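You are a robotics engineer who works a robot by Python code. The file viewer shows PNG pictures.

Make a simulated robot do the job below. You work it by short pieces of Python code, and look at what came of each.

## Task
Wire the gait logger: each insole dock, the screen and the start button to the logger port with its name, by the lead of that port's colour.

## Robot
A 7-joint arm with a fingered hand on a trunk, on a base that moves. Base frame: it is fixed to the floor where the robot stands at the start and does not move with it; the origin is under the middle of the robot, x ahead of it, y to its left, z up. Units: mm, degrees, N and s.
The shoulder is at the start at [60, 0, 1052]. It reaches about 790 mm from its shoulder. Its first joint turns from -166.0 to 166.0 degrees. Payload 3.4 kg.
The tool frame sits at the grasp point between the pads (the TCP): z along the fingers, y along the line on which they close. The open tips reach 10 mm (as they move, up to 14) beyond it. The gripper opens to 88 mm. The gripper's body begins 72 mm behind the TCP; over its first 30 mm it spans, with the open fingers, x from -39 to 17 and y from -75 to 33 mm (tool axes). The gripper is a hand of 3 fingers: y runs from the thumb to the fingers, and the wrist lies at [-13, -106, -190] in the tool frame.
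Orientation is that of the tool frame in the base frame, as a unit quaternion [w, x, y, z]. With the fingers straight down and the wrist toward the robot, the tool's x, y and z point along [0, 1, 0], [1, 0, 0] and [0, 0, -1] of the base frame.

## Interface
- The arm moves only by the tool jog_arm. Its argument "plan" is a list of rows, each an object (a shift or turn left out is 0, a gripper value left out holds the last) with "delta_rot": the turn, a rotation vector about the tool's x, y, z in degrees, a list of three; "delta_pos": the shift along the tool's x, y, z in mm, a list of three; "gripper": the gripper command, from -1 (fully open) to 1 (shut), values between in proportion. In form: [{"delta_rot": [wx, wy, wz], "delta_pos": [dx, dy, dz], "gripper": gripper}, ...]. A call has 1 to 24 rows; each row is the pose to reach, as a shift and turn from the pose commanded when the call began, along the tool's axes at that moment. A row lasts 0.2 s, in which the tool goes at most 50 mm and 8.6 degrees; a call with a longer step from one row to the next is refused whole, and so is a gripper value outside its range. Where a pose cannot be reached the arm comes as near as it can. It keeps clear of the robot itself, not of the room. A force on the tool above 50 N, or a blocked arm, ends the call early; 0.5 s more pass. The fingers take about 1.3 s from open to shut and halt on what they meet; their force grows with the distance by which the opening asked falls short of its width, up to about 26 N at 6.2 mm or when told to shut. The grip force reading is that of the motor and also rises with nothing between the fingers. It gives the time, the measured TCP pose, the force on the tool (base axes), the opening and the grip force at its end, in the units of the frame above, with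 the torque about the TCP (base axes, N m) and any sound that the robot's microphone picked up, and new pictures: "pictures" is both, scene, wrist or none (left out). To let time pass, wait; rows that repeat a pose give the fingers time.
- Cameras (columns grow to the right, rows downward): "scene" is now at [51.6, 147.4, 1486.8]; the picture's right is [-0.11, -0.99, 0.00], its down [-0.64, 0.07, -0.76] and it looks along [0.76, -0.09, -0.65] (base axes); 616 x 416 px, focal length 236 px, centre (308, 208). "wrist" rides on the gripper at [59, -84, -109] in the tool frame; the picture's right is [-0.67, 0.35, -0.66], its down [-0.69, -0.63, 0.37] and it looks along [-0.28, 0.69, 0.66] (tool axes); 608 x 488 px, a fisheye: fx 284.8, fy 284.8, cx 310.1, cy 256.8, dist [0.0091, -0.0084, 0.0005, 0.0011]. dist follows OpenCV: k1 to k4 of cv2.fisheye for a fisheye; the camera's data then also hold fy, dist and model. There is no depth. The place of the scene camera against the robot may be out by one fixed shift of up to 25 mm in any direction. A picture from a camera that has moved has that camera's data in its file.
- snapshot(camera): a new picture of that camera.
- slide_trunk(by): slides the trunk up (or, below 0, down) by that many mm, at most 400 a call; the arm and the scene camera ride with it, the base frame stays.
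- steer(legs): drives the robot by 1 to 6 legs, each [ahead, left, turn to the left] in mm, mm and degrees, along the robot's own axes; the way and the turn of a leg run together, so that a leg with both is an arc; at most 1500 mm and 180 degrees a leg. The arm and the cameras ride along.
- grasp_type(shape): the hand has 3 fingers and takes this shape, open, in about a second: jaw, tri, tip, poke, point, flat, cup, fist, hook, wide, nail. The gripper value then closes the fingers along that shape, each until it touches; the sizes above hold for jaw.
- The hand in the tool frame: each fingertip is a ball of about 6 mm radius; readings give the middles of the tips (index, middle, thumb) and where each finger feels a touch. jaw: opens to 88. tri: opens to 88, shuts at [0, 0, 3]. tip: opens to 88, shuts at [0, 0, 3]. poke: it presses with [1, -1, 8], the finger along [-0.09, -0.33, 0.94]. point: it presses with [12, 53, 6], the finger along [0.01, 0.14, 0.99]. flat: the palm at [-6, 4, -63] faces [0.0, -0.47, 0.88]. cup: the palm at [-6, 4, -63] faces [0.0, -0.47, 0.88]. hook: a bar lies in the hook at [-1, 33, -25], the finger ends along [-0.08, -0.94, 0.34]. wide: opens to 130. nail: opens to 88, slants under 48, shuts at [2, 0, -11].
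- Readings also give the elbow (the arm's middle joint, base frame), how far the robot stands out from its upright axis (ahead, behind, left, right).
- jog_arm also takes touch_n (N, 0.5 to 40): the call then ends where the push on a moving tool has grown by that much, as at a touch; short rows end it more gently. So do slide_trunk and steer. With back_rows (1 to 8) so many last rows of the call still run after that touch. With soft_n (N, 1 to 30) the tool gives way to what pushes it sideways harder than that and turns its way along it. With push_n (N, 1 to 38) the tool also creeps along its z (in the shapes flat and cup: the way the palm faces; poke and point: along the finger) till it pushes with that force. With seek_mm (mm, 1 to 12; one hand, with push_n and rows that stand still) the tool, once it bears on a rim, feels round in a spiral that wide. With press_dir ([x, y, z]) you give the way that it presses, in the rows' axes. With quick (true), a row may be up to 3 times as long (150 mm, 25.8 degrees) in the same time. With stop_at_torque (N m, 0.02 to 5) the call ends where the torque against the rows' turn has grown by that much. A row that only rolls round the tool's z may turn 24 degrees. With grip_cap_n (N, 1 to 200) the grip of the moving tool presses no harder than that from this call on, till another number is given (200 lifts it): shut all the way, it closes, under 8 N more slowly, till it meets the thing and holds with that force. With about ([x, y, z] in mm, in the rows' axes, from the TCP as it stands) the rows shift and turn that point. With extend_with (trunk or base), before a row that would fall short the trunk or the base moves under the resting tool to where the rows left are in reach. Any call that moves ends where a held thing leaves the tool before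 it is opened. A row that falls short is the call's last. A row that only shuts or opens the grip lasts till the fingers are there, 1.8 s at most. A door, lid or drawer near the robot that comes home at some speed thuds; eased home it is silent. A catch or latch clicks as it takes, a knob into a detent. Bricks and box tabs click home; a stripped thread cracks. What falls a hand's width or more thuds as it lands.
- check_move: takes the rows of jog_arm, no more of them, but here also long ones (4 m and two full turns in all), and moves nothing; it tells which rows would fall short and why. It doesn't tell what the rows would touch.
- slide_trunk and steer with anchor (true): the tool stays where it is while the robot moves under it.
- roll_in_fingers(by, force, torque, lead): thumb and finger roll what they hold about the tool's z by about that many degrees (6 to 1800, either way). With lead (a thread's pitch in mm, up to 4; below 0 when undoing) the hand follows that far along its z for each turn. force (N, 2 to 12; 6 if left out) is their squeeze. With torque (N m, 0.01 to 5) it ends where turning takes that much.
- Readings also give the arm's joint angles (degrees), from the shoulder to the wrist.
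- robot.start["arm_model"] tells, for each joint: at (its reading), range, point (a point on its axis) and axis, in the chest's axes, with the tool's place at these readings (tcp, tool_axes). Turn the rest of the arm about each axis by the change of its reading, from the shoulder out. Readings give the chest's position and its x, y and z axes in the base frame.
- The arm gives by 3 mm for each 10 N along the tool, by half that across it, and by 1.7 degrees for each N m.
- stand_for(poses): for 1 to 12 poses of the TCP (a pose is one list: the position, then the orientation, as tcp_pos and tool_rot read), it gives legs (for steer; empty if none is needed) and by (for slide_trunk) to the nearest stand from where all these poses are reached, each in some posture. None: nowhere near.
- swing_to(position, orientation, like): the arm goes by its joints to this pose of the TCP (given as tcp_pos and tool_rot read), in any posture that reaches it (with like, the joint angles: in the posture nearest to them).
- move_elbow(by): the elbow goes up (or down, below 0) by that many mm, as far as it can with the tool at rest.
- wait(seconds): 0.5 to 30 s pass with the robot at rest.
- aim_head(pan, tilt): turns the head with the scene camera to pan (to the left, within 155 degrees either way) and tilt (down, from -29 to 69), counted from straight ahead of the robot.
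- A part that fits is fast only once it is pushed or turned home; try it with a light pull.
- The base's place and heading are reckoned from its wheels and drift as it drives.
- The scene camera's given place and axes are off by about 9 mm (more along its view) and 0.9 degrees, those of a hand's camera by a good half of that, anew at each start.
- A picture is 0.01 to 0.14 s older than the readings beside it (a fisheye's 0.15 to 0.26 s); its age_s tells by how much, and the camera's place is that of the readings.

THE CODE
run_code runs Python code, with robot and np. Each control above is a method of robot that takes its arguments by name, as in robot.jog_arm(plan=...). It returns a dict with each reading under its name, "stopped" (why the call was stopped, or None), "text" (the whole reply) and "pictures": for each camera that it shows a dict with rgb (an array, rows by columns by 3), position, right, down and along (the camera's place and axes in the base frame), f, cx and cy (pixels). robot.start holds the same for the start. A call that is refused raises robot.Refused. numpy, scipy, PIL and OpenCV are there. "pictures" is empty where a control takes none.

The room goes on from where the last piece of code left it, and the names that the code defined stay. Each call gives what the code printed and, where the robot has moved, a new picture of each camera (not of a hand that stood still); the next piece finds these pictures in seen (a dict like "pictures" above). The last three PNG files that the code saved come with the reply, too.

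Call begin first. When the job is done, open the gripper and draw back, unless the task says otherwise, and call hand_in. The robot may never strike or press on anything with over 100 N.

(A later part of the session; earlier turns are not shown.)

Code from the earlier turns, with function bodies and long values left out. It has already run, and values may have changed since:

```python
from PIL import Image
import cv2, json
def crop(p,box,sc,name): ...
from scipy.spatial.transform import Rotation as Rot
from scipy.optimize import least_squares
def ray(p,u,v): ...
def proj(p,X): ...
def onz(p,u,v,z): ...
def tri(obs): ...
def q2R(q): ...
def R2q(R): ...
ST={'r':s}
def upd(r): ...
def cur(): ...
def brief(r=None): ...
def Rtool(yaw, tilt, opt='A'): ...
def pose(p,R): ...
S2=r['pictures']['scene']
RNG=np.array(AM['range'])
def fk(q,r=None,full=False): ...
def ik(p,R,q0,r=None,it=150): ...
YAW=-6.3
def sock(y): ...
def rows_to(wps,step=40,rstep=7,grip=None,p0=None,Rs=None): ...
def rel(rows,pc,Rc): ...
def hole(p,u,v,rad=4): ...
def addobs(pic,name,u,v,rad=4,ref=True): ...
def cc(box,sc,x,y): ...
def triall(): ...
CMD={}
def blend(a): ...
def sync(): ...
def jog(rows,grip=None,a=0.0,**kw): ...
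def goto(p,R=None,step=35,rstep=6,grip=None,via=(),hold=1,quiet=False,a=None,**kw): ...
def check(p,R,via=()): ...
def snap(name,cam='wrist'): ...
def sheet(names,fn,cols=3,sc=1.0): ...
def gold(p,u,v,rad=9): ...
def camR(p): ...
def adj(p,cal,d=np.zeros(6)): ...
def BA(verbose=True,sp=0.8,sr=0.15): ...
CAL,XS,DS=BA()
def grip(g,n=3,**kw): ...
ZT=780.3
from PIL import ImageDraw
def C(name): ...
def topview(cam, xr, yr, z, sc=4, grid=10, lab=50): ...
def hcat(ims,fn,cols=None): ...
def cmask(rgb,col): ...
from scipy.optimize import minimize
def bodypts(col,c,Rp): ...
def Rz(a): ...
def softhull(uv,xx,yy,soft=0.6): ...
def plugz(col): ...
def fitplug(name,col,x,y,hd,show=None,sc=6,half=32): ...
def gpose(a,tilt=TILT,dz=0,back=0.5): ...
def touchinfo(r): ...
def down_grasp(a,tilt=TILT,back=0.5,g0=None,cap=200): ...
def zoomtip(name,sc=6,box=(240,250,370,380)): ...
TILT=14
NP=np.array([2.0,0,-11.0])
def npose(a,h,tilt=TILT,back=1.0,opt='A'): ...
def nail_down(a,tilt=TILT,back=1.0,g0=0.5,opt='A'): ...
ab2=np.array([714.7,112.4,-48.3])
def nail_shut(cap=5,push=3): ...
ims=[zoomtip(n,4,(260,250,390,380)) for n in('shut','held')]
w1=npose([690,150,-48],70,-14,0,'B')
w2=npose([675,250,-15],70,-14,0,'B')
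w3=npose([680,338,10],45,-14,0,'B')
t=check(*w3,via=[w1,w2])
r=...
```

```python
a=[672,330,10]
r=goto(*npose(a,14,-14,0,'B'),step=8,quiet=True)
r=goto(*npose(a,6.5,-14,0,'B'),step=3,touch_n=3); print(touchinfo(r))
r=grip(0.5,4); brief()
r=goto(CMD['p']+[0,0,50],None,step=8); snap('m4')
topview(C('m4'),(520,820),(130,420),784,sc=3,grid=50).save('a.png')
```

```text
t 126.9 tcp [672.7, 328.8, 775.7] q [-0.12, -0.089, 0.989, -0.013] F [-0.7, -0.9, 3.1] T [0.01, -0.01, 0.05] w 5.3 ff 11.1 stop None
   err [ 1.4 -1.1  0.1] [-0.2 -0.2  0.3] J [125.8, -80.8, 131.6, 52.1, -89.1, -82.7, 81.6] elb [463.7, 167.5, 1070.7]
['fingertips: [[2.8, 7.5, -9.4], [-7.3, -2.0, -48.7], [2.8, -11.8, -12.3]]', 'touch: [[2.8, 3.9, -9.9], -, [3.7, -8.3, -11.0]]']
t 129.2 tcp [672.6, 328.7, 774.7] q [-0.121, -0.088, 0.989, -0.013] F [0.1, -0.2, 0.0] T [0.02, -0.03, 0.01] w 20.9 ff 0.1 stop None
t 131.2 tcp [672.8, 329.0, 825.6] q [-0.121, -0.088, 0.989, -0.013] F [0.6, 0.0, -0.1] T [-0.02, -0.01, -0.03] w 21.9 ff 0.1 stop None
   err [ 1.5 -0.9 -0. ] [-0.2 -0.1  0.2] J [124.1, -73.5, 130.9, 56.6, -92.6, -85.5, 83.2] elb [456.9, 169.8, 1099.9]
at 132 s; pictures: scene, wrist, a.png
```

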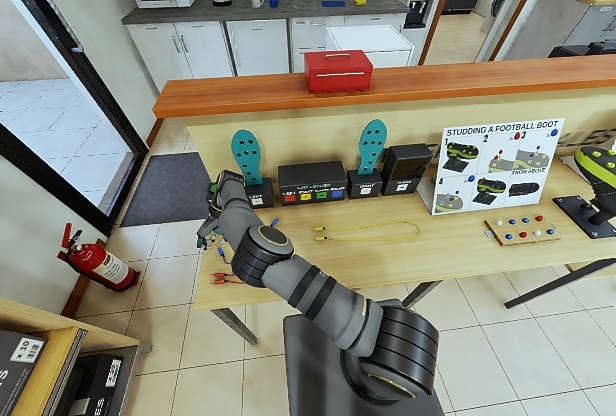

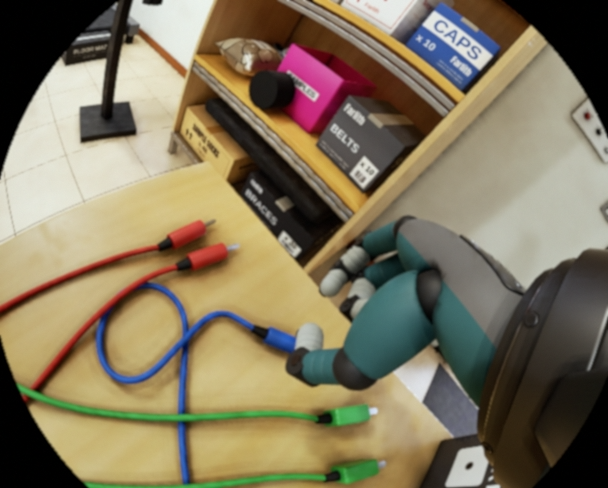

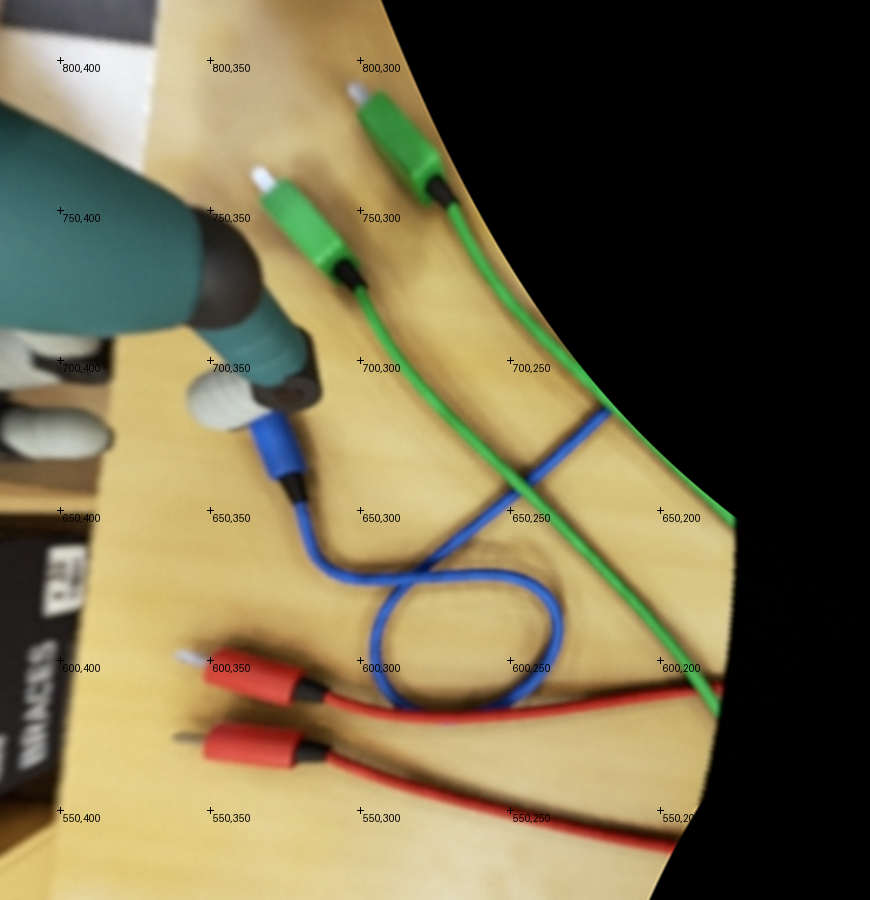

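```python
r=goto([660,250,880],None,quiet=True)
w=[([670,230,880],Rtool(110,0))]
pp,RR=np.array([715,275,812.]),Rtool(60,0)
t=check(pp,RR,via=w+[([700,270,870],Rtool(60,0))])
if 'every row' in t:
    r=goto(pp,RR,via=w+[([700,270,870],Rtool(60,0))],step=25); p=snap('gc1')
    u,v=proj(C('gc1'),[762,303,786]); print(u,v)
    crop(p,(int(u)-75,int(v)-60,int(u)+75,int(v)+60),7,'a.png')
```

```text
would fall short: row 7, 8, 9 (row 7: joint 2, 7 at its end (1 is at the shoulder); short by 12.0 mm and 10.0 degrees; another posture of the arm reaches the last pose; with extend_with the robot looks for a place from which the rows are in reach)
fingertips at the last pose, as now bent (base frame): [[731.0, 268.0, 821.0], [710.0, 271.0, 851.0], [701.0, 285.0, 822.0]]
at 133 s; pictures: scene, wrist
```

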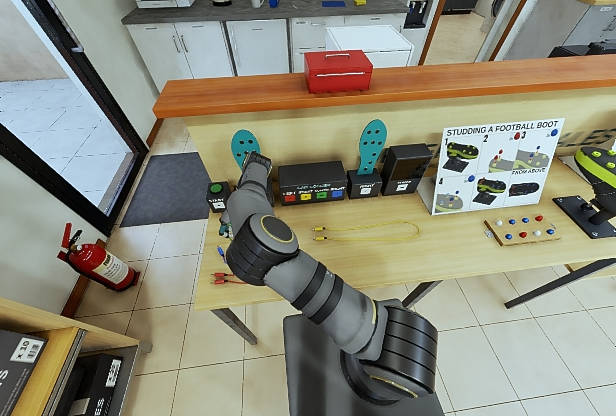

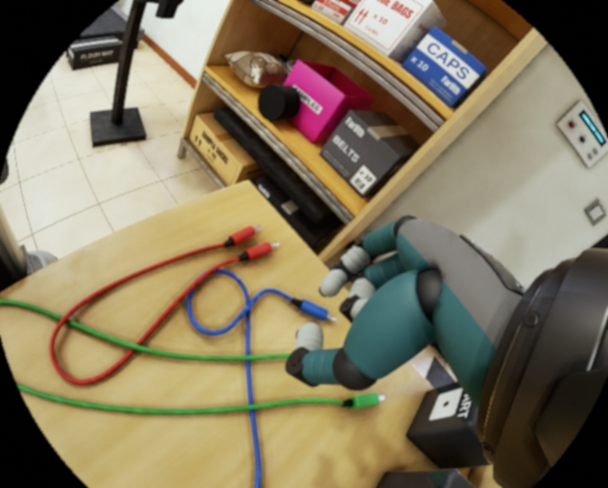

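```python
def sols(p,R,n=25,seed=0,show=4):
    rng=np.random.default_rng(seed); out=[]
    for k in range(n):
        q0=np.array([110,-45,115,115,0,20,100.])+rng.normal(0,1,7)*[40,20,30,20,70,50,70] if k%2 else rng.uniform(RNG[:,0],RNG[:,1])
        q,e=ik(p,R,np.clip(q0,RNG[:,0]+3,RNG[:,1]-3),it=80)
        if e<0.5:
            m=np.minimum(q-RNG[:,0],RNG[:,1]-q).min(); el=fk(q,full=True)[2][3]
            out.append((m,q,el))
    out.sort(key=lambda t:-t[0])
    for m,q,el in out[:show]: print('    m',round(m),q.round(0),el.round(0))
    return out
U=Rz(YAW)@np.array([1.,0,0])
def rollR(hd,tilt,roll):
    return Rot.from_rotvec(np.radians(roll)*(Rz(hd)@[1,0,0])).as_matrix()@Rtool(hd,tilt)
print('g1 pick'); sols(*npose([772,287,37],6,20));
print('g2 pick'); sols(*npose([746,318,37],6,20));
print('r2 pick'); sols(*npose([571,336,86],6,14));
for n,roll in [('dScr',0),('dRight',0),('lScr',0),('lLeft',0),('dLeft',0),('dLeft',20),('dStart',20),('dStart',35)]:
    R=rollR(YAW,17,roll); print(n,roll); sols(XS[n]-16*U-R@NP,R,show=3)
```

```text
g1 pick
    m 51 [-32.  67.  26.  68.  99. -60. -33.] [ 493.  116. 1122.]
    m 27 [ -16.   83.   60.   68. -112.   78.  145.] [ 526.   63. 1067.]
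    m 25 [ -20.   76.   48.   68. -101.   72.  147.] [ 517.   80. 1091.]
    m 23 [-11.  95.  78.  68.  49. -88. -41.] [ 529.   45. 1020.]
g2 pick
    m 48 [-34.  70.  32.  67.  95. -66. -30.] [ 491.  125. 1113.]
    m 24 [ -21.   82.   59.   67. -110.   80.  148.] [ 518.   87. 1068.]
    m 24 [-16.  94.  77.  67.  52. -90. -38.] [ 523.   70. 1023.]
    m 23 [ -25.   77.   49.   67. -101.   75.  149.] [ 510.  100. 1087.]
r2 pick
    m 31 [-103.   52.  -42.  116.   39.   -2.   43.] [ 271.  211. 1193.]
    m 31 [-22.  53.  45. 116.  65. -53. -30.] [ 481.   76. 1188.]
    m 26 [ -15.   60.   53.  116. -119.   60.  146.] [ 502.   55. 1164.]
    m 23 [  2.  95.  76. 116.  40. -86. -56.] [ 535.  -12. 1019.]
dScr 0
    m 55 [ -8.  63. -47.  83.  18.  21.  73.] [ 518.  -24. 1147.]
    m 42 [  64.   76.   65.   83. -115.   68.  126.] [ 392. -239. 1100.]
    m 41 [ 49.  59.  38.  83. -94.  51. 131.] [ 426. -193. 1161.]
dRight 0
    m 51 [-37.  67. -59.  93.  28.  27.  81.] [ 501.   91. 1135.]
    m 29 [  52.   74.   66.   93. -114.   81.  143.] [ 436. -208. 1108.]
    m 25 [ 39.  57.  44.  93. -95.  64. 147.] [ 455. -157. 1171.]
lScr 0
    m 41 [-59.  77. -67.  87.  33.  46.  97.] [ 453.  176. 1098.]
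    m 17 [  28.   78.   68.   87. -109.   93.  155.] [ 504. -128. 1093.]
    m 14 [ 18.  62.  47.  87. -89.  78. 158.] [ 505.  -83. 1152.]
lLeft 0
    m 36 [-64.  82. -68.  70.  32.  62. 111.] [ 439.  193. 1075.]
    m 15 [   7.   82.   69.   70. -106.   99.  157.] [ 534.  -37. 1073.]
    m 13 [ -1.  70.  48.  70. -85.  87. 159.] [ 527.   -6. 1119.]
dLeft 0
    m 12 [-37.  89.  16.  14. 126. -93. -40.] [ 493.  132. 1023.]
    m 12 [-31.  94.  75.  14.  67. -99. -40.] [ 493.  132. 1023.]
dLeft 20
    m 44 [-58.  74. -53.  56.  31.  63. 121.] [ 454.  175. 1101.]
    m 18 [ -3.  95.  91.  57.  64. -97. -23.] [ 535.    9. 1029.]
    m 13 [ -8.  76.  56.  56. -80.  80. 159.] [ 529.   30. 1097.]
dStart 20
dStart 35
at 133 s; pictures: none, as the robot has not moved
```

```python
pp,RR=np.array([620,20,990.]),Rtool(90,0)
t=check(pp,RR,via=[([640,180,960],Rtool(130,0))])
r=goto(pp,RR,via=[([640,180,960],Rtool(130,0))])
qa=np.array(r['joint angles']); 
qb,e=ik(pp,Rtool(70,0),[-60,20,-60,120,20,20,60]); print(qa,qb,e)
for s_ in np.linspace(0,1,9):
    f=fk(qa+(qb-qa)*s_,full=True); print(f[0].round(0),f[2][3].round(0),f[2][5].round(0))
```

```text
every row is in reach
fingertips at the last pose, as now bent (base frame): [[639.0, 22.0, 1000.0], [619.0, 13.0, 1030.0], [604.0, 21.0, 1001.0]]
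t 137.7 tcp [622.8, 20.3, 988.0] q [0.002, 0.705, 0.709, 0.0] F [-0.8, 0.0, 0.4] T [0.01, 0.02, 0.01] w 21.9 ff 0.0 stop None
   err [ 2.8  0.3 -2. ] [-0.2 -0.2  0.3] J [73.2, -51.0, 64.2, 137.4, -103.6, -50.6, 125.2] elb [266.1, 189.5, 1228.7]
[  73.2  -51.    64.2  137.4 -103.6  -50.6  125.2] [-144.36   22.92 -132.65  136.21   -0.07   26.25   28.49] 0.005370183899279032
[623.  19. 989.] [ 266.  187. 1228.] [ 516.    7. 1178.]
[ 652.   69. 1115.] [ 195.  126. 1264.] [ 481.    4. 1232.]
[ 665.   60. 1177.] [ 174.   47. 1290.] [ 474.  -25. 1240.]
[ 690.   34. 1148.] [ 201.  -17. 1305.] [ 497.  -44. 1210.]
[ 705.   23. 1057.] [ 251.  -43. 1312.] [ 525.  -40. 1162.]
[687.  15. 965.] [ 294.  -28. 1313.] [ 541.  -22. 1122.]
[658.  -1. 922.] [ 308.   12. 1312.] [ 545.   -1. 1108.]
[637.  -6. 938.] [ 284.   51. 1308.] [ 539.   22. 1130.]
[620.  20. 990.] [ 229.   64. 1301.] [ 516.   44. 1180.]
at 138 s; pictures: scene, wrist
```

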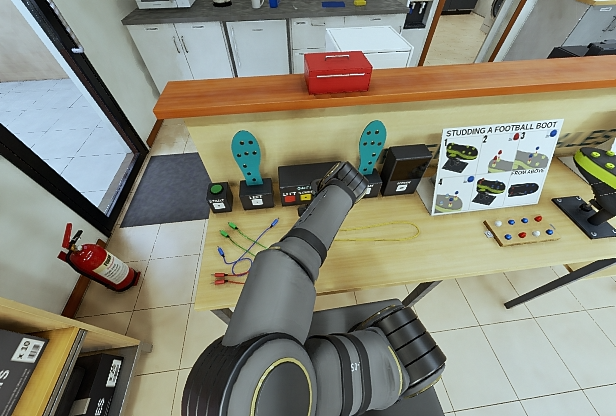

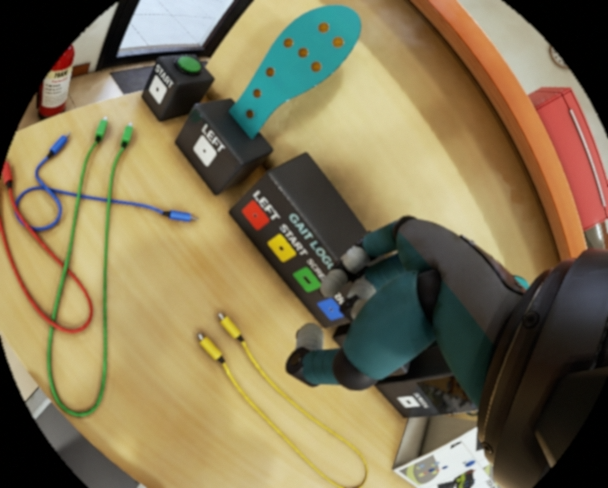

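```python
def ikp(p,R,qp,w=0.05):
    def f(q):
        pp,RR=fk(q); return np.r_[pp-p,200*Rot.from_matrix(R@RR.T).as_rotvec(),w*(q-qp)]
    s_=least_squares(f,np.clip(qp,RNG[:,0]+1,RNG[:,1]-1),bounds=(RNG[:,0],RNG[:,1])); return s_.x,np.linalg.norm(s_.fun[:6])
pp,RR=np.array([620,40,970.]),Rtool(50,10)
qb,e=ikp(pp,RR,np.array([-75,40,-55,125,20,30,70.])); print(qb,e)
path=[fk(qa+(qb-qa)*s_,full=True) for s_ in np.linspace(0,1,9)]
for f in path: print(f[0].round(0),f[2][3].round(0),f[2][5].round(0))
if max(f[0][0] for f in path)<730 and min(f[0][2] for f in path)>900:
    r=upd(robot.swing_to(position=[float(v) for v in pp],orientation=R2q(RR),like=[float(v) for v in qb])); sync(); brief(); print(r['joint angles'])
```

```text
[-127.03   36.21 -112.73  138.27   21.47   26.59   39.96] 0.16180606907529982
[623.  19. 989.] [ 266.  187. 1228.] [ 516.    7. 1178.]
[ 657.   70. 1105.] [ 204.  125. 1268.] [ 487.    2. 1223.]
[ 676.   62. 1156.] [ 191.   50. 1295.] [ 487.  -23. 1223.]
[ 701.   39. 1116.] [ 223.   -6. 1310.] [ 509.  -35. 1187.]
[ 705.   29. 1018.] [ 275.  -22. 1315.] [ 531.  -27. 1136.]
[677.  18. 925.] [ 317.    3. 1311.] [ 542.   -8. 1094.]
[642.  -0. 885.] [ 327.   54. 1302.] [ 542.   13. 1079.]
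[626.  -2. 907.] [ 294.  106. 1288.] [ 535.   39. 1100.]
[620.  40. 970.] [ 225.  131. 1270.] [ 510.   73. 1155.]
at 138 s; pictures: none, as the robot has not moved
```

```python
r=upd(robot.swing_to(position=[float(v) for v in pp],orientation=R2q(RR),like=[float(v) for v in qb])); sync(); brief(); print(r['joint angles'])
pp,RR=np.array([715,275,812.]),Rtool(60,0)
v=[([700,270,880],Rtool(60,0))]
t=check(pp,RR,via=v)
if 'every row' in t:
    r=goto(pp,RR,via=v,step=25); p=snap('gc1')
    u,v=proj(C('gc1'),[762,303,786]); print(u,v)
    crop(p,(int(u)-75,int(v)-60,int(u)+75,int(v)+60),7,'a.png')
```

```text
Traceback (most recent call last):
  File "code31", line 2, in <module>
    r=upd(robot.swing_to(position=[float(v) for v in pp],orientation=R2q(RR),like=[float(v) for v in qb])); sync(); brief(); print(r['joint angles'])
          ~~~~~~~~~~~~~~^^^^^^^^^^^^^^^^^^^^^^^^^^^^^^^^^^^^^^^^^^^^^^^^^^^^^^^^^^^^^^^^^^^^^^^^^^^^^^^^^
Refused: it found no way there; nothing moved
at 138 s; pictures: scene, wrist
```

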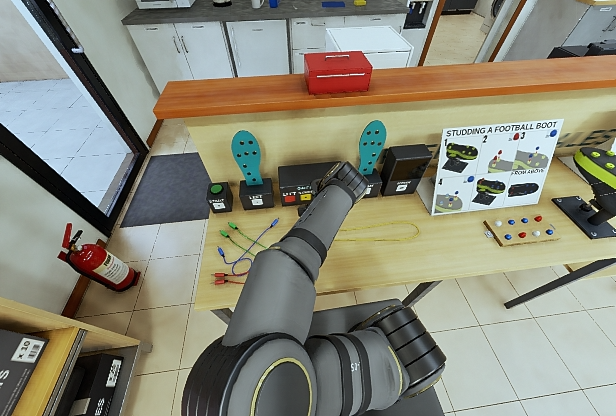

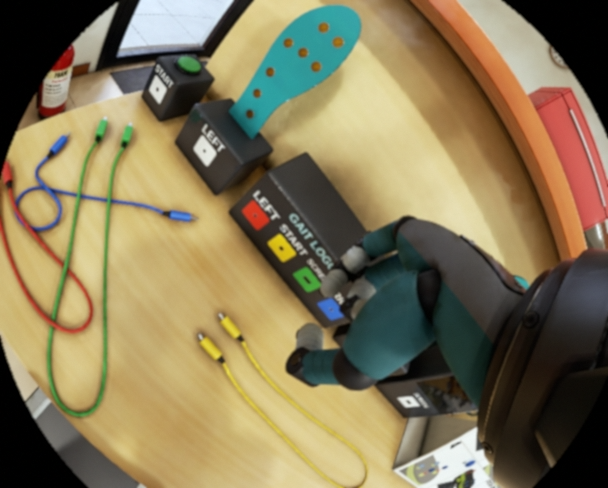

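```python
def swing_q(qt):
    p_,R_=fk(qt)
    r=upd(robot.swing_to(position=[float(v) for v in p_],orientation=R2q(R_),like=[float(v) for v in qt])); sync(); brief(); print('   J',r['joint angles']); return r
stages=[np.array([40,-5,40,125,-40,5,80.]),np.array([-30,10,-30,125,0,15,65.]),np.array([-70,40,-55,120,20,30,70.])]
q=np.array(ST['r']['joint angles'])
for qt in stages:
    P=np.array([fk(q+(qt-q)*s_)[0] for s_ in np.linspace(0,1,7)]); print(P.round(0).tolist()); q=qt
```

```text
[[623.0, 19.0, 989.0], [667.0, 34.0, 1036.0], [698.0, 33.0, 1079.0], [721.0, 17.0, 1106.0], [736.0, -7.0, 1109.0], [743.0, -29.0, 1088.0], [741.0, -42.0, 1046.0]]
[[741.0, -42.0, 1046.0], [737.0, -41.0, 1030.0], [733.0, -40.0, 1009.0], [727.0, -37.0, 986.0], [720.0, -34.0, 963.0], [712.0, -31.0, 943.0], [705.0, -29.0, 928.0]]
[[705.0, -29.0, 928.0], [695.0, -13.0, 900.0], [684.0, 1.0, 877.0], [674.0, 12.0, 858.0], [665.0, 22.0, 844.0], [658.0, 32.0, 834.0], [653.0, 41.0, 828.0]]
at 138 s; pictures: none, as the robot has not moved
```

```python
tg=[(np.array([650,10,990.]),Rtool(80,0),[40,-8,40,130,-40,5,80.]),(np.array([660,10,980.]),Rtool(70,5),[-30,8,-30,130,0,15,60.]),(np.array([680,90,930.]),Rtool(55,5),[-70,30,-55,125,20,30,60.])]
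q=np.array(ST['r']['joint angles']); QS=[]
for p_,R_,qp in tg:
    qt,e=ikp(p_,R_,np.array(qp),w=0.3); QS.append(qt)
    P=np.array([fk(q+(qt-q)*s_)[0] for s_ in np.linspace(0,1,7)]); print(qt.round(0),round(e,1),P.round(0).tolist()); q=qt
    assert P[:,0].max()<730 and P[:,2].min()>890
for qt in QS: swing_q(qt)
```

```text
[ 18. -10.  29. 132. -18.  22.  32.] 7.7 [[623.0, 19.0, 989.0], [670.0, 38.0, 1047.0], [696.0, 36.0, 1094.0], [708.0, 17.0, 1111.0], [706.0, -1.0, 1092.0], [689.0, -6.0, 1045.0], [652.0, 12.0, 988.0]]
[-31.  -7. -20. 130. -33.  24.  53.] 2.8 [[652.0, 12.0, 988.0], [653.0, 12.0, 989.0], [655.0, 12.0, 990.0], [656.0, 12.0, 989.0], [658.0, 12.0, 987.0], [659.0, 11.0, 984.0], [661.0, 10.0, 980.0]]
[-96.  32. -75. 121.   5.  25.  56.] 2.0 [[661.0, 10.0, 980.0], [658.0, 27.0, 948.0], [655.0, 39.0, 922.0], [654.0, 49.0, 905.0], [659.0, 58.0, 900.0], [669.0, 70.0, 908.0], [681.0, 90.0, 929.0]]
t 140.4 tcp [653.2, 11.7, 987.3] q [0.012, 0.773, 0.634, -0.003] F [-0.2, -0.5, -0.4] T [-0.02, 0.02, -0.01] w 21.9 ff 0.0 stop None
   J [13.9, -9.9, 25.1, 131.5, -19.2, 22.6, 32.6]
t 142.2 tcp [661.3, 9.3, 979.3] q [-0.03, 0.817, 0.575, 0.036] F [0.5, 0.6, -0.1] T [0.02, 0.04, -0.02] w 21.9 ff 0.1 stop None
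   J [-29.1, -6.8, -17.6, 130.5, -32.7, 23.6, 53.0]
t 144.4 tcp [682.4, 89.2, 927.0] q [-0.021, 0.886, 0.462, 0.035] F [0.7, 0.6, 0.2] T [-0.01, 0.01, -0.01] w 21.9 ff 0.1 stop None
   J [-95.2, 31.8, -74.9, 121.3, 5.1, 24.7, 56.1]
at 144 s; pictures: scene, wrist
```

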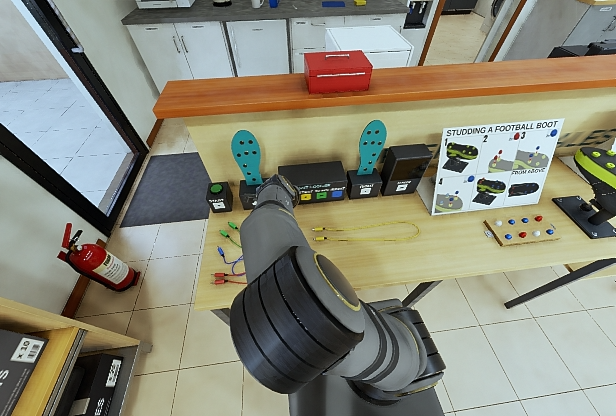

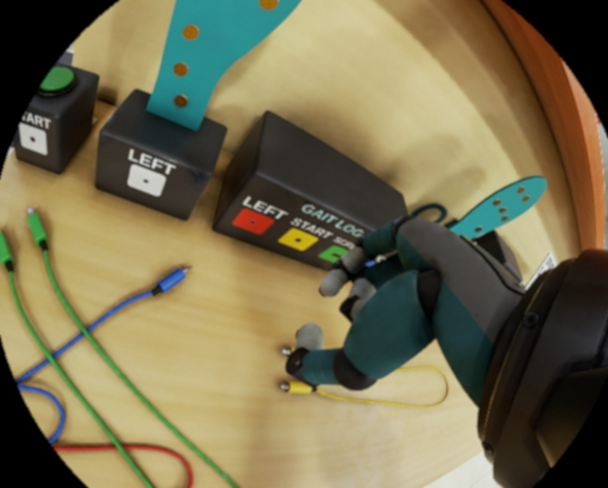

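```python
pp,RR=np.array([735,262,806.]),Rtool(50,0)
v=[([720,255,880],Rtool(50,0))]
t=check(pp,RR,via=v)
if 'every row' in t:
    r=goto(pp,RR,via=v,step=25); p=snap('gc1')
    u,v=proj(C('gc1'),[762,303,786]); print(u,v)
    crop(p,(int(u)-75,int(v)-60,int(u)+75,int(v)+60),7,'a.png')
```

```text
every row is in reach
fingertips at the last pose, as now bent (base frame): [[749.0, 253.0, 818.0], [728.0, 259.0, 848.0], [722.0, 275.0, 819.0]]
t 147.3 tcp [737.7, 262.7, 807.2] q [-0.001, 0.907, 0.422, 0.0] F [0.1, -0.7, 0.1] T [0.02, -0.03, -0.02] w 21.9 ff 0.1 stop None
   err [2.7 0.7 1.2] [ 0.1  0.  -0.1] J [-77.8, 70.6, -52.8, 72.4, 16.1, 47.7, 78.0] elb [374.4, 219.5, 1119.4]
226.75884927778267 281.4386496377296
at 148 s; pictures: scene, wrist, a.png
```

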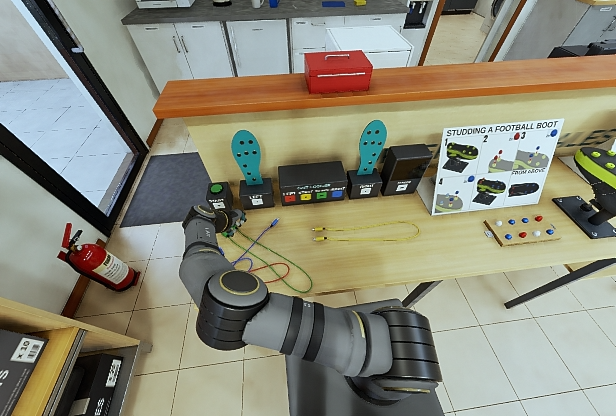

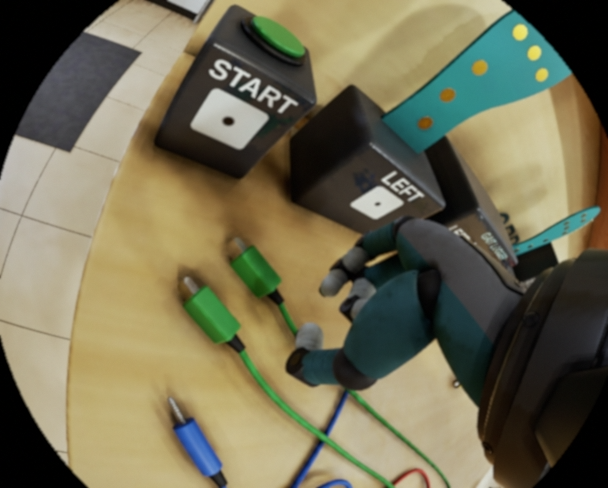

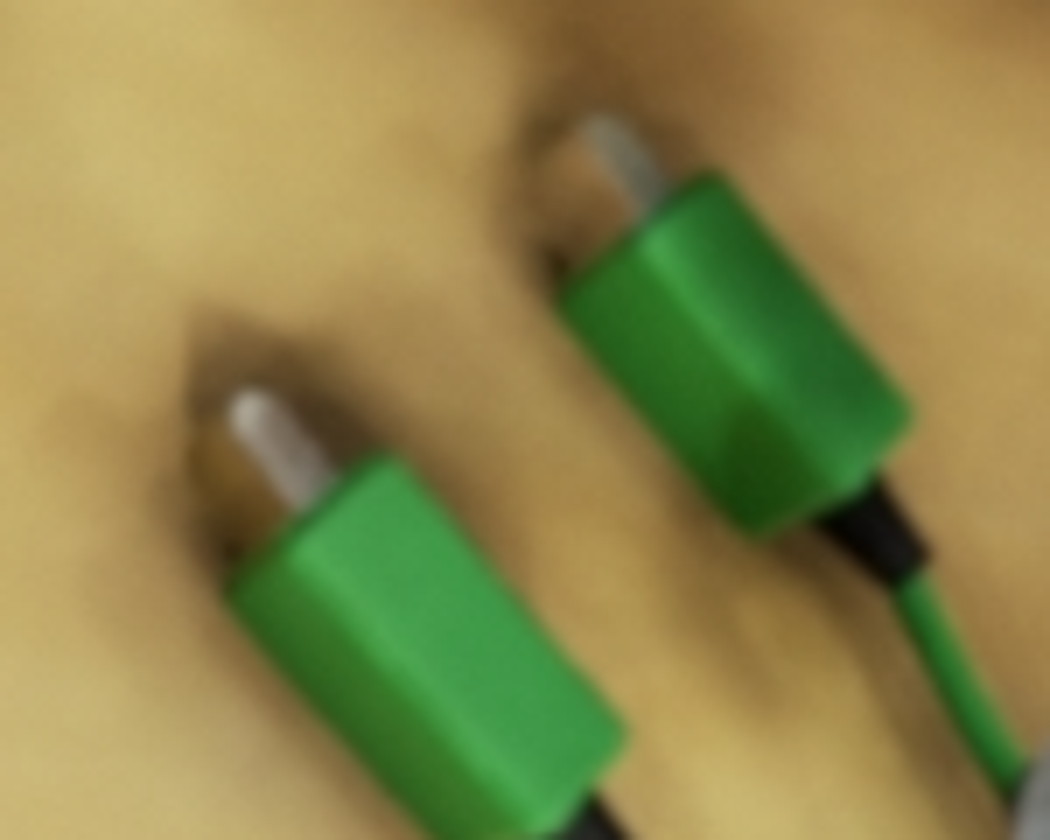

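```python
def planeview(cam,c,ex,ey,hw,hh,sc=10,grid=5):
    W,H=int(2*hw*sc),int(2*hh*sc)
    a=(np.arange(W)+.5)/sc-hw; b=hh-(np.arange(H)+.5)/sc
    P=np.array(c)+a[None,:,None]*np.array(ex)+b[:,None,None]*np.array(ey)
    uv=proj(cam,P).astype(np.float32)-0.5
    im=Image.fromarray(cv2.remap(np.ascontiguousarray(cam['rgb']).astype(np.uint8),uv[...,0],uv[...,1],cv2.INTER_CUBIC)); d=ImageDraw.Draw(im)
    if grid:
        for i in range(-int(hw//grid),int(hw//grid)+1):
            for j in range(-int(hh//grid),int(hh//grid)+1):
                u,v=(hw+i*grid)*sc,(hh-j*grid)*sc; k=4 if i==0 and j==0 else 1
                d.line([u-k,v,u+k,v],fill=(255,0,255)); d.line([u,v-k,u,v+k],fill=(255,0,255))
    return im
V=Rz(YAW)@np.array([0,-1.,0]); Z=np.array([0,0,1.])
ims=[planeview(C(n),XS[k],V,Z,22,20,10) for n,k in [('v7','lScr'),('v10','lScr'),('v8','dScr')]]
ag1=np.array([771,286,790.]); 
for n in ('gc1','m4','v12'):
    ims.append(topview(C(n),(725,797),(265,338),797,sc=6))
hcat(ims,'a.png',3)
```

```text
at 148 s; pictures: a.png
```

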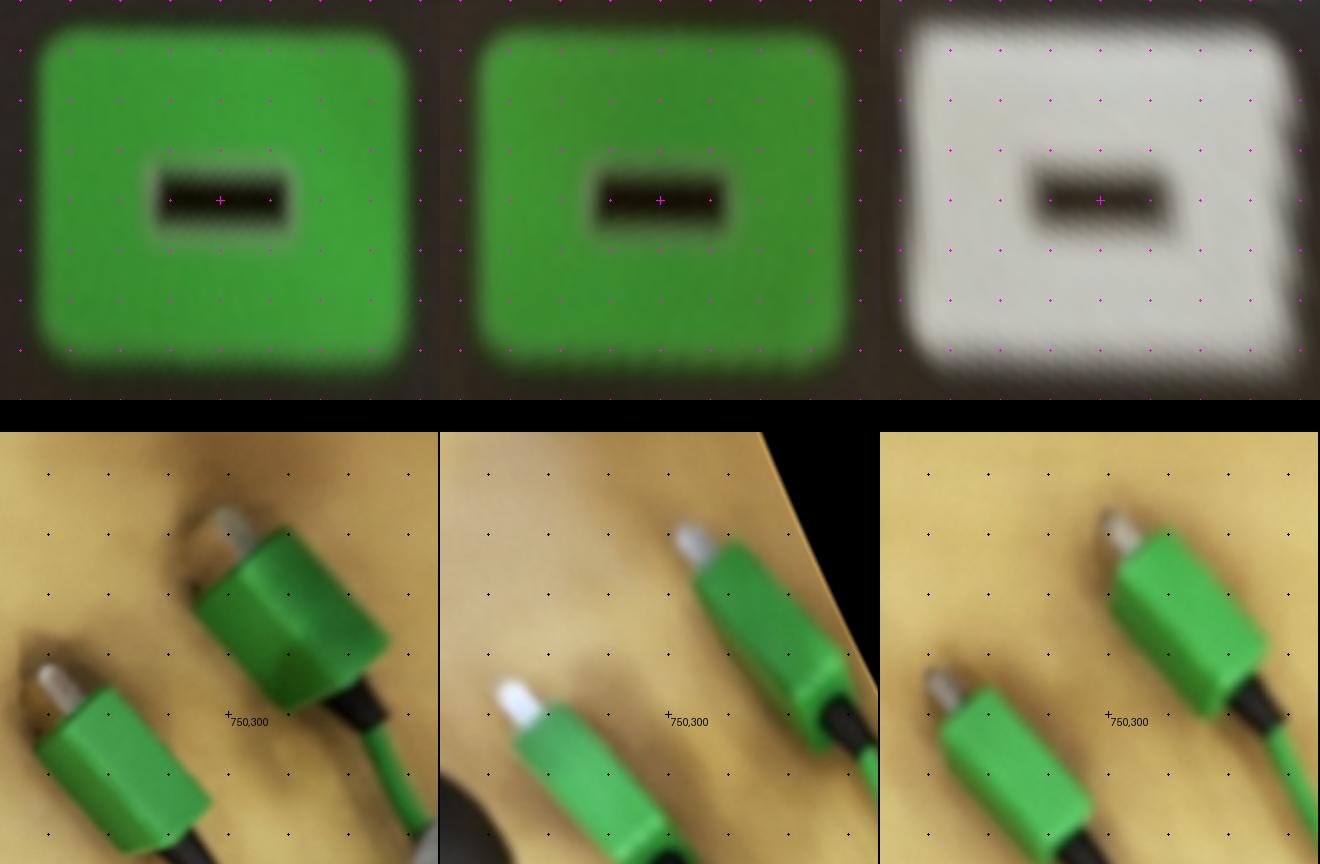

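```python
def boxpts(x,y,hd,L,w,h,z0=None):
    z0=ZT if z0 is None else z0
    P=np.array([[a*L/2,b*w/2,e*h] for a in(-1,1) for b in(-1,1) for e in(0,1)])
    return np.array([x,y,z0])+P@Rz(hd).T
def fitbox(names,a):
    data=[]
    for n in names:
        cam=C(n); u,v=proj(cam,[a[0],a[1],ZT+8]); k=42
        x0,y0=max(0,int(u)-k),max(0,int(v)-k); x1,y1=min(608,int(u)+k),min(488,int(v)+k)
        yy,xx=np.mgrid[y0:y1,x0:x1]+.5; data.append((cam,cmask(cam['rgb'],'g')[y0:y1,x0:x1].astype(float),xx,yy))
    def cost(a): return sum(((softhull(proj(c,boxpts(*a)),xx,yy,0.6)-m)**2).sum() for c,m,xx,yy in data)
    a=np.array(a,float)
    for i in range(2): a=minimize(cost,a,method='Nelder-Mead',options=dict(initial_simplex=a+np.vstack([np.zeros(6),np.diag([2,2,5,2,2,2])]),xatol=.05,fatol=.05,maxiter=1500)).x
    return a
G1=fitbox(['gc1','m4','v12','v2'],[770,286,40,27,10,18]); G2=fitbox(['gc1','m4','v12','v2'],[743,316,40,27,10,18]); print(G1,G2)
topview(C('v10'),(440,820),(-420,100),783,sc=2,grid=50).save('a.png')
for uv in [(431,215),(444,128)]: print(onz(S2,*uv,ZT))
print('sign corner',tri([(C('v7'),391,189),(C('v6'),372.5,172)]),'top',tri([(C('v7'),316,1),(C('v6'),387.5,9)]))
print('screen top left front',tri([(C('v7'),288,53),(C('v8'),820-608,76)]),'logger top right front',tri([(C('v7'),167,210),(C('v6'),264,140),(C('v10'),1524-1216,171)]))
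```

```text
[768.61 284.63  41.44  26.86  10.11  15.39] [741.75 314.7   40.68  27.03  10.88  15.51]
[ 646.61 -414.68  780.3 ]
[1116.36 -779.94  780.3 ]
sign corner (array([ 636.34, -428.64,  781.26]), [0.3, 0.3]) top (array([ 784.81, -451.19, 1044.71]), [0.7, 0.7])
screen top left front (array([ 765.4 , -290.71,  968.72]), [0.3, 0.3]) logger top right front (array([ 786.7 , -134.84,  887.89]), [1.0, 0.8, 0.6])
at 148 s; pictures: a.png
```

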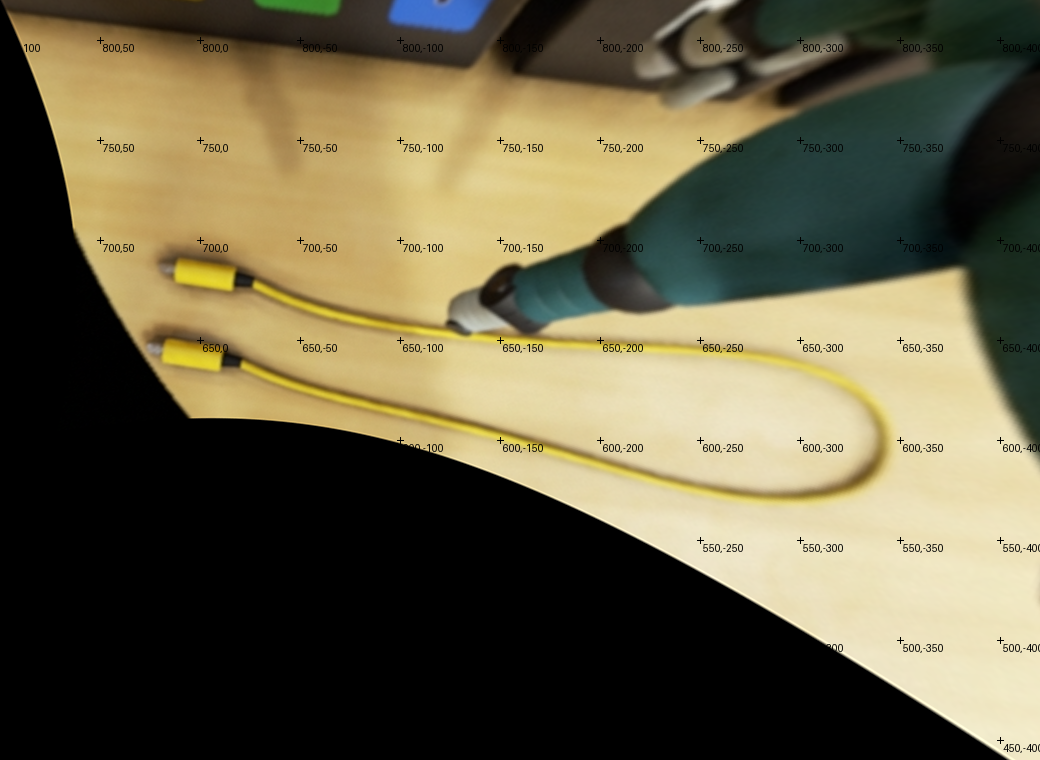

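```python
r=goto([730,262,880],None,quiet=True)
r=upd(robot.grasp_type(shape='tip')); r=grip(0.5,3,grip_cap_n=10)
TP=np.array([0,0,3.0])
def tpose(a,h,tilt=20,back=0.0,opt='A',roll=0):
    R=Rot.from_rotvec(np.radians(roll)*(Rz(a[2])@[1,0,0])).as_matrix()@Rtool(a[2],tilt,opt)
    return np.array([a[0],a[1],ZT+h])-Rz(a[2])@[back,0,0]-R@TP,R
a=G1[:3]
t=check(*tpose(a,9.5),via=[tpose(a,60)])
r=goto(*tpose(a,40),via=[tpose(a,70)],step=20,quiet=True)
r=goto(*tpose(a,9.5),step=5,touch_n=3); print(touchinfo(r)); snap('pre')
if not r['stopped']:
    r=grip(1.0,5,grip_cap_n=10); brief(); print(touchinfo(r)); snap('shut')
    r=goto(CMD['p']+[0,0,30],None,step=6); print(touchinfo(r)); snap('held')
    hcat([zoomtip(n,4,(240,255,370,385)) for n in('pre','shut','held')],'a.png')
```

```text
every row is in reach
fingertips at the last pose, as now bent (base frame): [[779.0, 273.0, 790.0], [748.0, 273.0, 829.0], [756.0, 298.0, 791.0]]
t 155.8 tcp [766.5, 285.1, 793.1] q [-0.062, 0.921, 0.349, 0.163] F [-0.1, 0.1, 0.0] T [0.01, 0.0, 0.03] w 19.9 ff 0.0 stop None
   err [-1.3  1.1  0.5] [ 0.1 -0.   0.1] J [-80.4, 74.9, -55.1, 75.7, 21.3, 33.2, 95.9] elb [367.9, 230.1, 1098.1]
['fingertips: [[0.0, 15.8, 4.5], [-7.6, -4.7, -39.8], [0.2, -17.8, 3.0]]']
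t 158.2 tcp [766.6, 285.1, 793.0] q [-0.062, 0.92, 0.35, 0.164] F [-0.7, 0.1, -0.4] T [-0.01, 0.01, 0.01] w 5.5 ff 10.1 stop None
['fingertips: [[1.2, 8.0, 4.3], [-6.8, -2.7, -47.4], [-0.4, -11.2, 2.0]]', 'touch: [[0.0, 4.3, 4.0], -, [-0.2, -7.0, 2.6]]']
t 160.4 tcp [767.4, 284.7, 824.5] q [-0.062, 0.92, 0.35, 0.164] F [-0.3, -0.3, 0.4] T [0.0, 0.0, 0.01] w 5.5 ff 9.9 stop None
   err [-0.4  0.7  1.9] [ 0.1 -0.2  0.2] J [-82.1, 71.3, -57.8, 77.5, 22.5, 35.6, 92.5] elb [360.9, 230.2, 1113.0]
['fingertips: [[1.2, 8.0, 4.3], [-7.4, -3.9, -48.8], [-0.4, -11.2, 2.0]]', 'touch: [[0.0, 5.5, 4.4], -, [0.4, -6.5, 2.0]]']
at 161 s; pictures: scene, wrist, a.png
```

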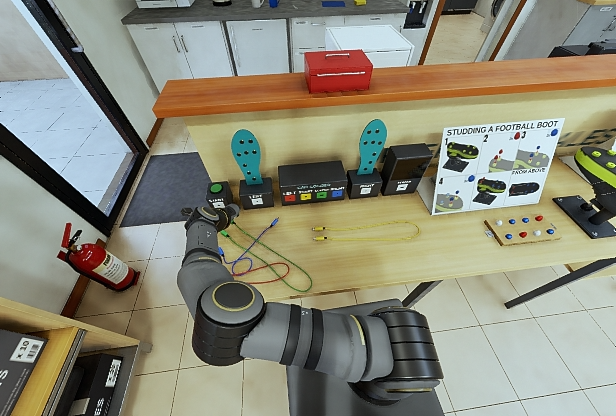

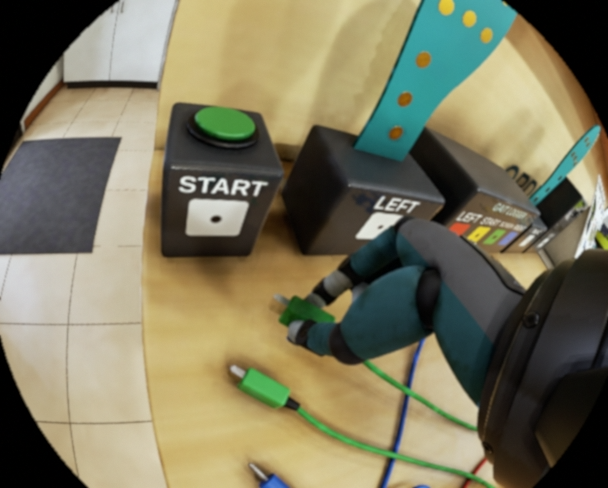

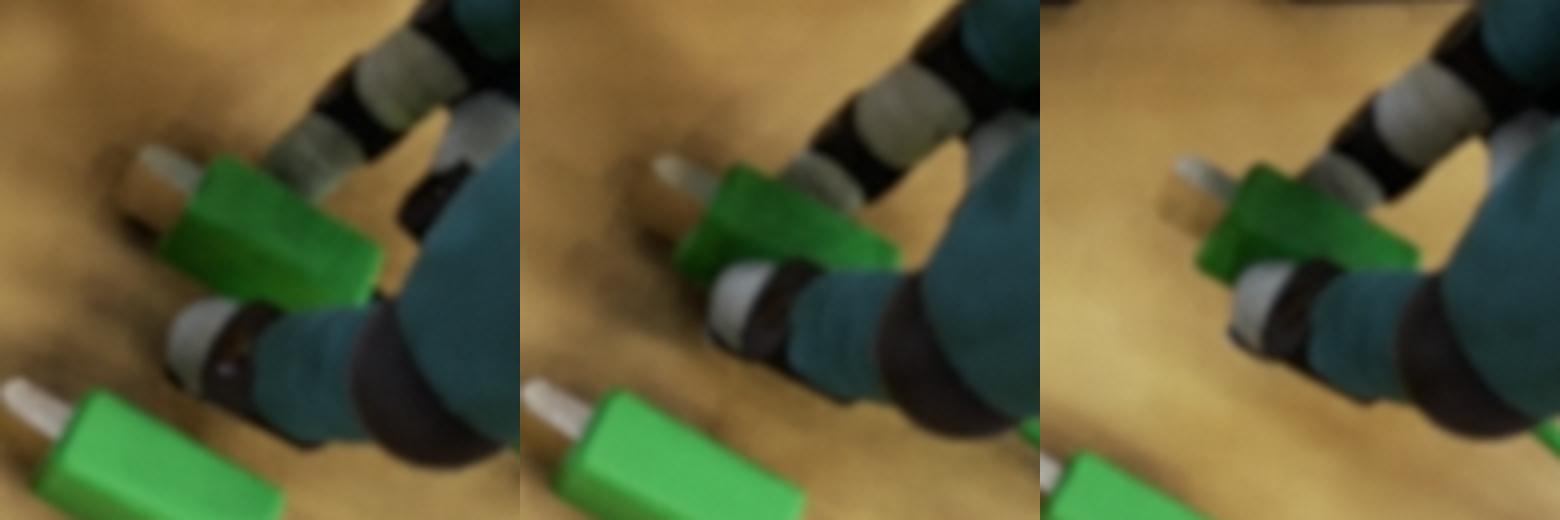

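```python
W=[tpose([735,240,35],110),tpose([700,90,15],190),tpose([685,-60,0],170,roll=15),tpose([700,-150,-10],80,roll=40)]
E=tpose([705,-160,-10],35,roll=48)
t=check(*E,via=W)
if 'every row' in t:
    r=goto(*E,via=W,step=18,rstep=4); print(touchinfo(r)); snap('m5')
```

```text
every row is in reach
fingertips at the last pose, as now bent (base frame): [[704.0, -164.0, 809.0], [674.0, -188.0, 848.0], [704.0, -153.0, 824.0]]
t 169.7 tcp [701.8, -162.2, 818.2] q [-0.388, 0.889, -0.149, 0.194] F [-1.0, 0.1, 0.6] T [0.03, 0.0, -0.01] w 5.7 ff 10.0 stop None
   err [-1.8 -0.3  1. ] [ 0.3 -0.2 -0. ] J [-4.7, 41.5, -33.7, 106.9, 62.0, 40.0, 38.1] elb [467.6, -29.0, 1222.0]
['fingertips: [[2.1, 8.3, 4.0], [-7.4, -3.9, -48.8], [1.9, -11.7, 2.2]]', 'touch: [[2.7, 5.0, 3.9], -, [2.5, -7.0, 3.0]]']
at 170 s; pictures: scene, wrist
```

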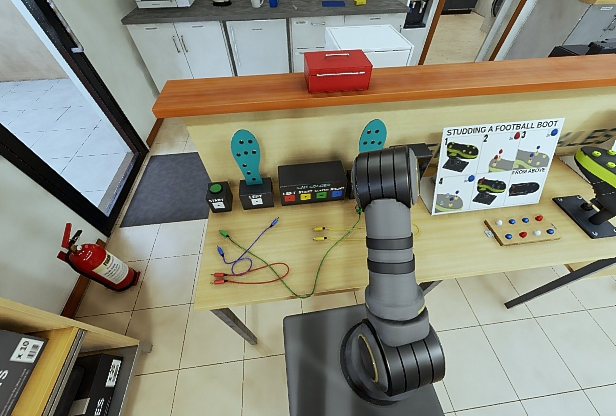

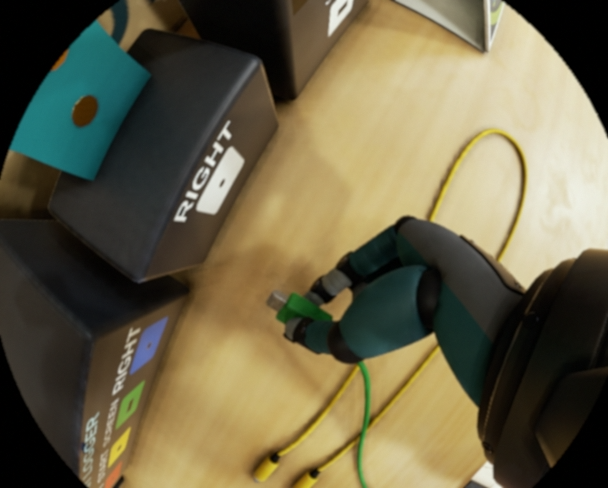

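```python
a=[705,-160,-10]
r=goto(*tpose(a,18,roll=48),step=6,quiet=True)
r=goto(*tpose(a,10,roll=48),step=2,touch_n=2); print(touchinfo(r))
side=Rz(-10)@np.array([0,-1.,0])
p0=CMD['p'].copy()
r=goto(p0+[0,0,3],None,quiet=True)
r=grip(0.66,3); brief(); print(touchinfo(r)); snap('rel1')
r=goto(p0+[0,0,4]+side*16,None,step=3,touch_n=4); snap('rel2')
r=goto(p0+[0,0,50]+side*25,None,step=8); snap('rel3')
hcat([zoomtip(n,3,(220,250,380,420)) for n in('rel1','rel2','rel3')],'a.png')
```

```text
t 172.5 tcp [702.7, -161.0, 793.9] q [-0.388, 0.889, -0.149, 0.194] F [-0.3, -0.7, 1.1] T [0.01, 0.01, 0.01] w 5.2 ff 9.6 stop None
   err [-0.9  0.9  1.7] [ 0.3 -0.2 -0. ] J [-2.4, 45.0, -30.8, 105.9, 65.3, 37.8, 34.9] elb [477.6, -36.5, 1214.8]
['fingertips: [[2.1, 8.3, 4.0], [-7.4, -3.9, -48.8], [1.7, -11.0, 2.6]]', 'touch: [[2.1, 6.5, 4.4], -, [1.9, -7.1, 2.1]]']
t 174.9 tcp [702.7, -160.5, 794.9] q [-0.387, 0.889, -0.149, 0.195] F [0.3, 1.0, 2.1] T [-0.01, 0.0, 0.0] w 15.5 ff 0.0 stop None
['fingertips: [[2.0, 12.4, 3.1], [-7.4, -3.9, -48.8], [2.4, -14.5, 2.9]]', 'touch: [[-1.8, 16.9, 4.1], -, -]']
t 177.5 tcp [701.0, -176.6, 798.0] q [-0.387, 0.889, -0.149, 0.195] F [0.1, 1.6, 3.2] T [-0.02, 0.01, -0.02] w 12.7 ff 0.2 stop None
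   err [0.2 1.  1.8] [ 0.2 -0.3 -0.1] J [-0.4, 45.5, -31.4, 104.4, 64.4, 39.5, 34.2] elb [473.4, -45.5, 1211.7]
t 179.7 tcp [698.8, -186.2, 841.7] q [-0.388, 0.889, -0.149, 0.194] F [-0.6, 0.9, -0.1] T [0.01, -0.02, -0.01] w 12.9 ff 0.1 stop None
   err [-0.5  0.3 -0.5] [ 0.3 -0.2 -0. ] J [-3.9, 41.2, -37.6, 104.4, 60.0, 44.8, 38.2] elb [462.7, -37.1, 1229.5]
at 180 s; pictures: scene, wrist, a.png
```

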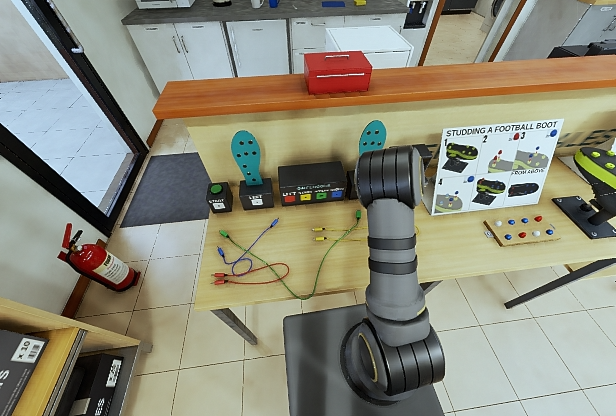

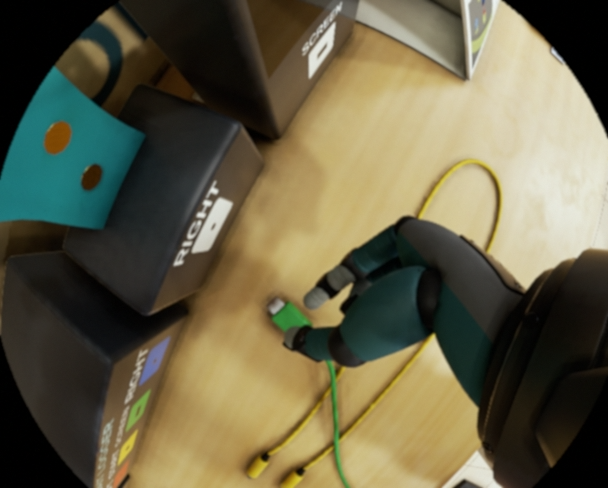

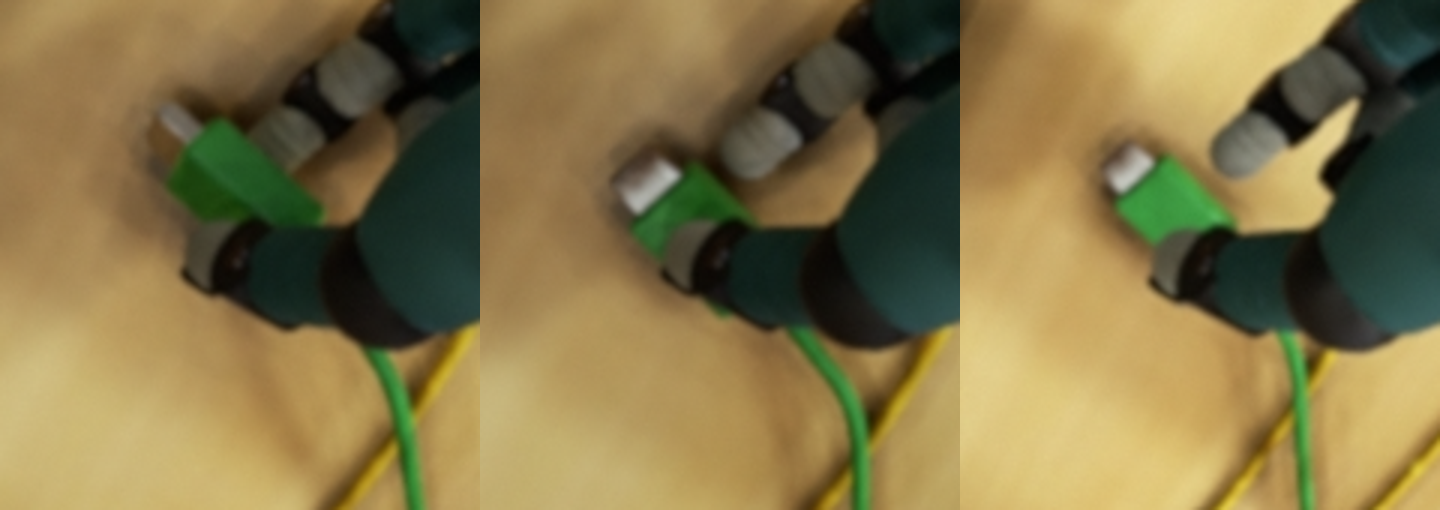

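```python
r=goto([660,0,900],Rtool(50,10),via=[([680,-150,890],None)],quiet=True)
r=upd(robot.grasp_type(shape='nail')); r=grip(0.55,2)
ar2=np.array([571,336,86.])
pp,RR=npose(ar2,45,17,back=25)
t=check(pp,RR,via=[([600,250,880],Rtool(86,17))])
if 'every row' in t:
    r=goto(pp,RR,via=[([600,250,880],Rtool(86,17))]); snap('hr')
    ar2,im=fitplug('hr','r',571,336,86); ar1,im2=fitplug('hr','r',594,335,75); print(ar2,ar1, fitplug('m4','r',571,336,86)[0])
    hcat([im,im2],'a.png')
```

```text
every row is in reach
fingertips at the last pose, as now bent (base frame): [[585.0, 311.0, 825.0], [565.0, 295.0, 850.0], [553.0, 313.0, 826.0]]
t 190.4 tcp [570.1, 313.1, 812.6] q [-0.1, 0.723, 0.674, 0.109] F [-1.0, -0.1, 0.8] T [0.02, 0.01, -0.01] w 20.6 ff 0.1 stop None
   err [ 0.8  0.7 -1.6] [ 0.  -0.1 -0. ] J [-103.9, 41.5, -46.0, 125.5, 13.6, -5.7, 63.4] elb [273.1, 180.4, 1231.2]
[575.39 333.95  83.67] [597.97 333.82  73.74] [572.81 334.15  84.08]
at 191 s; pictures: scene, wrist, a.png
```

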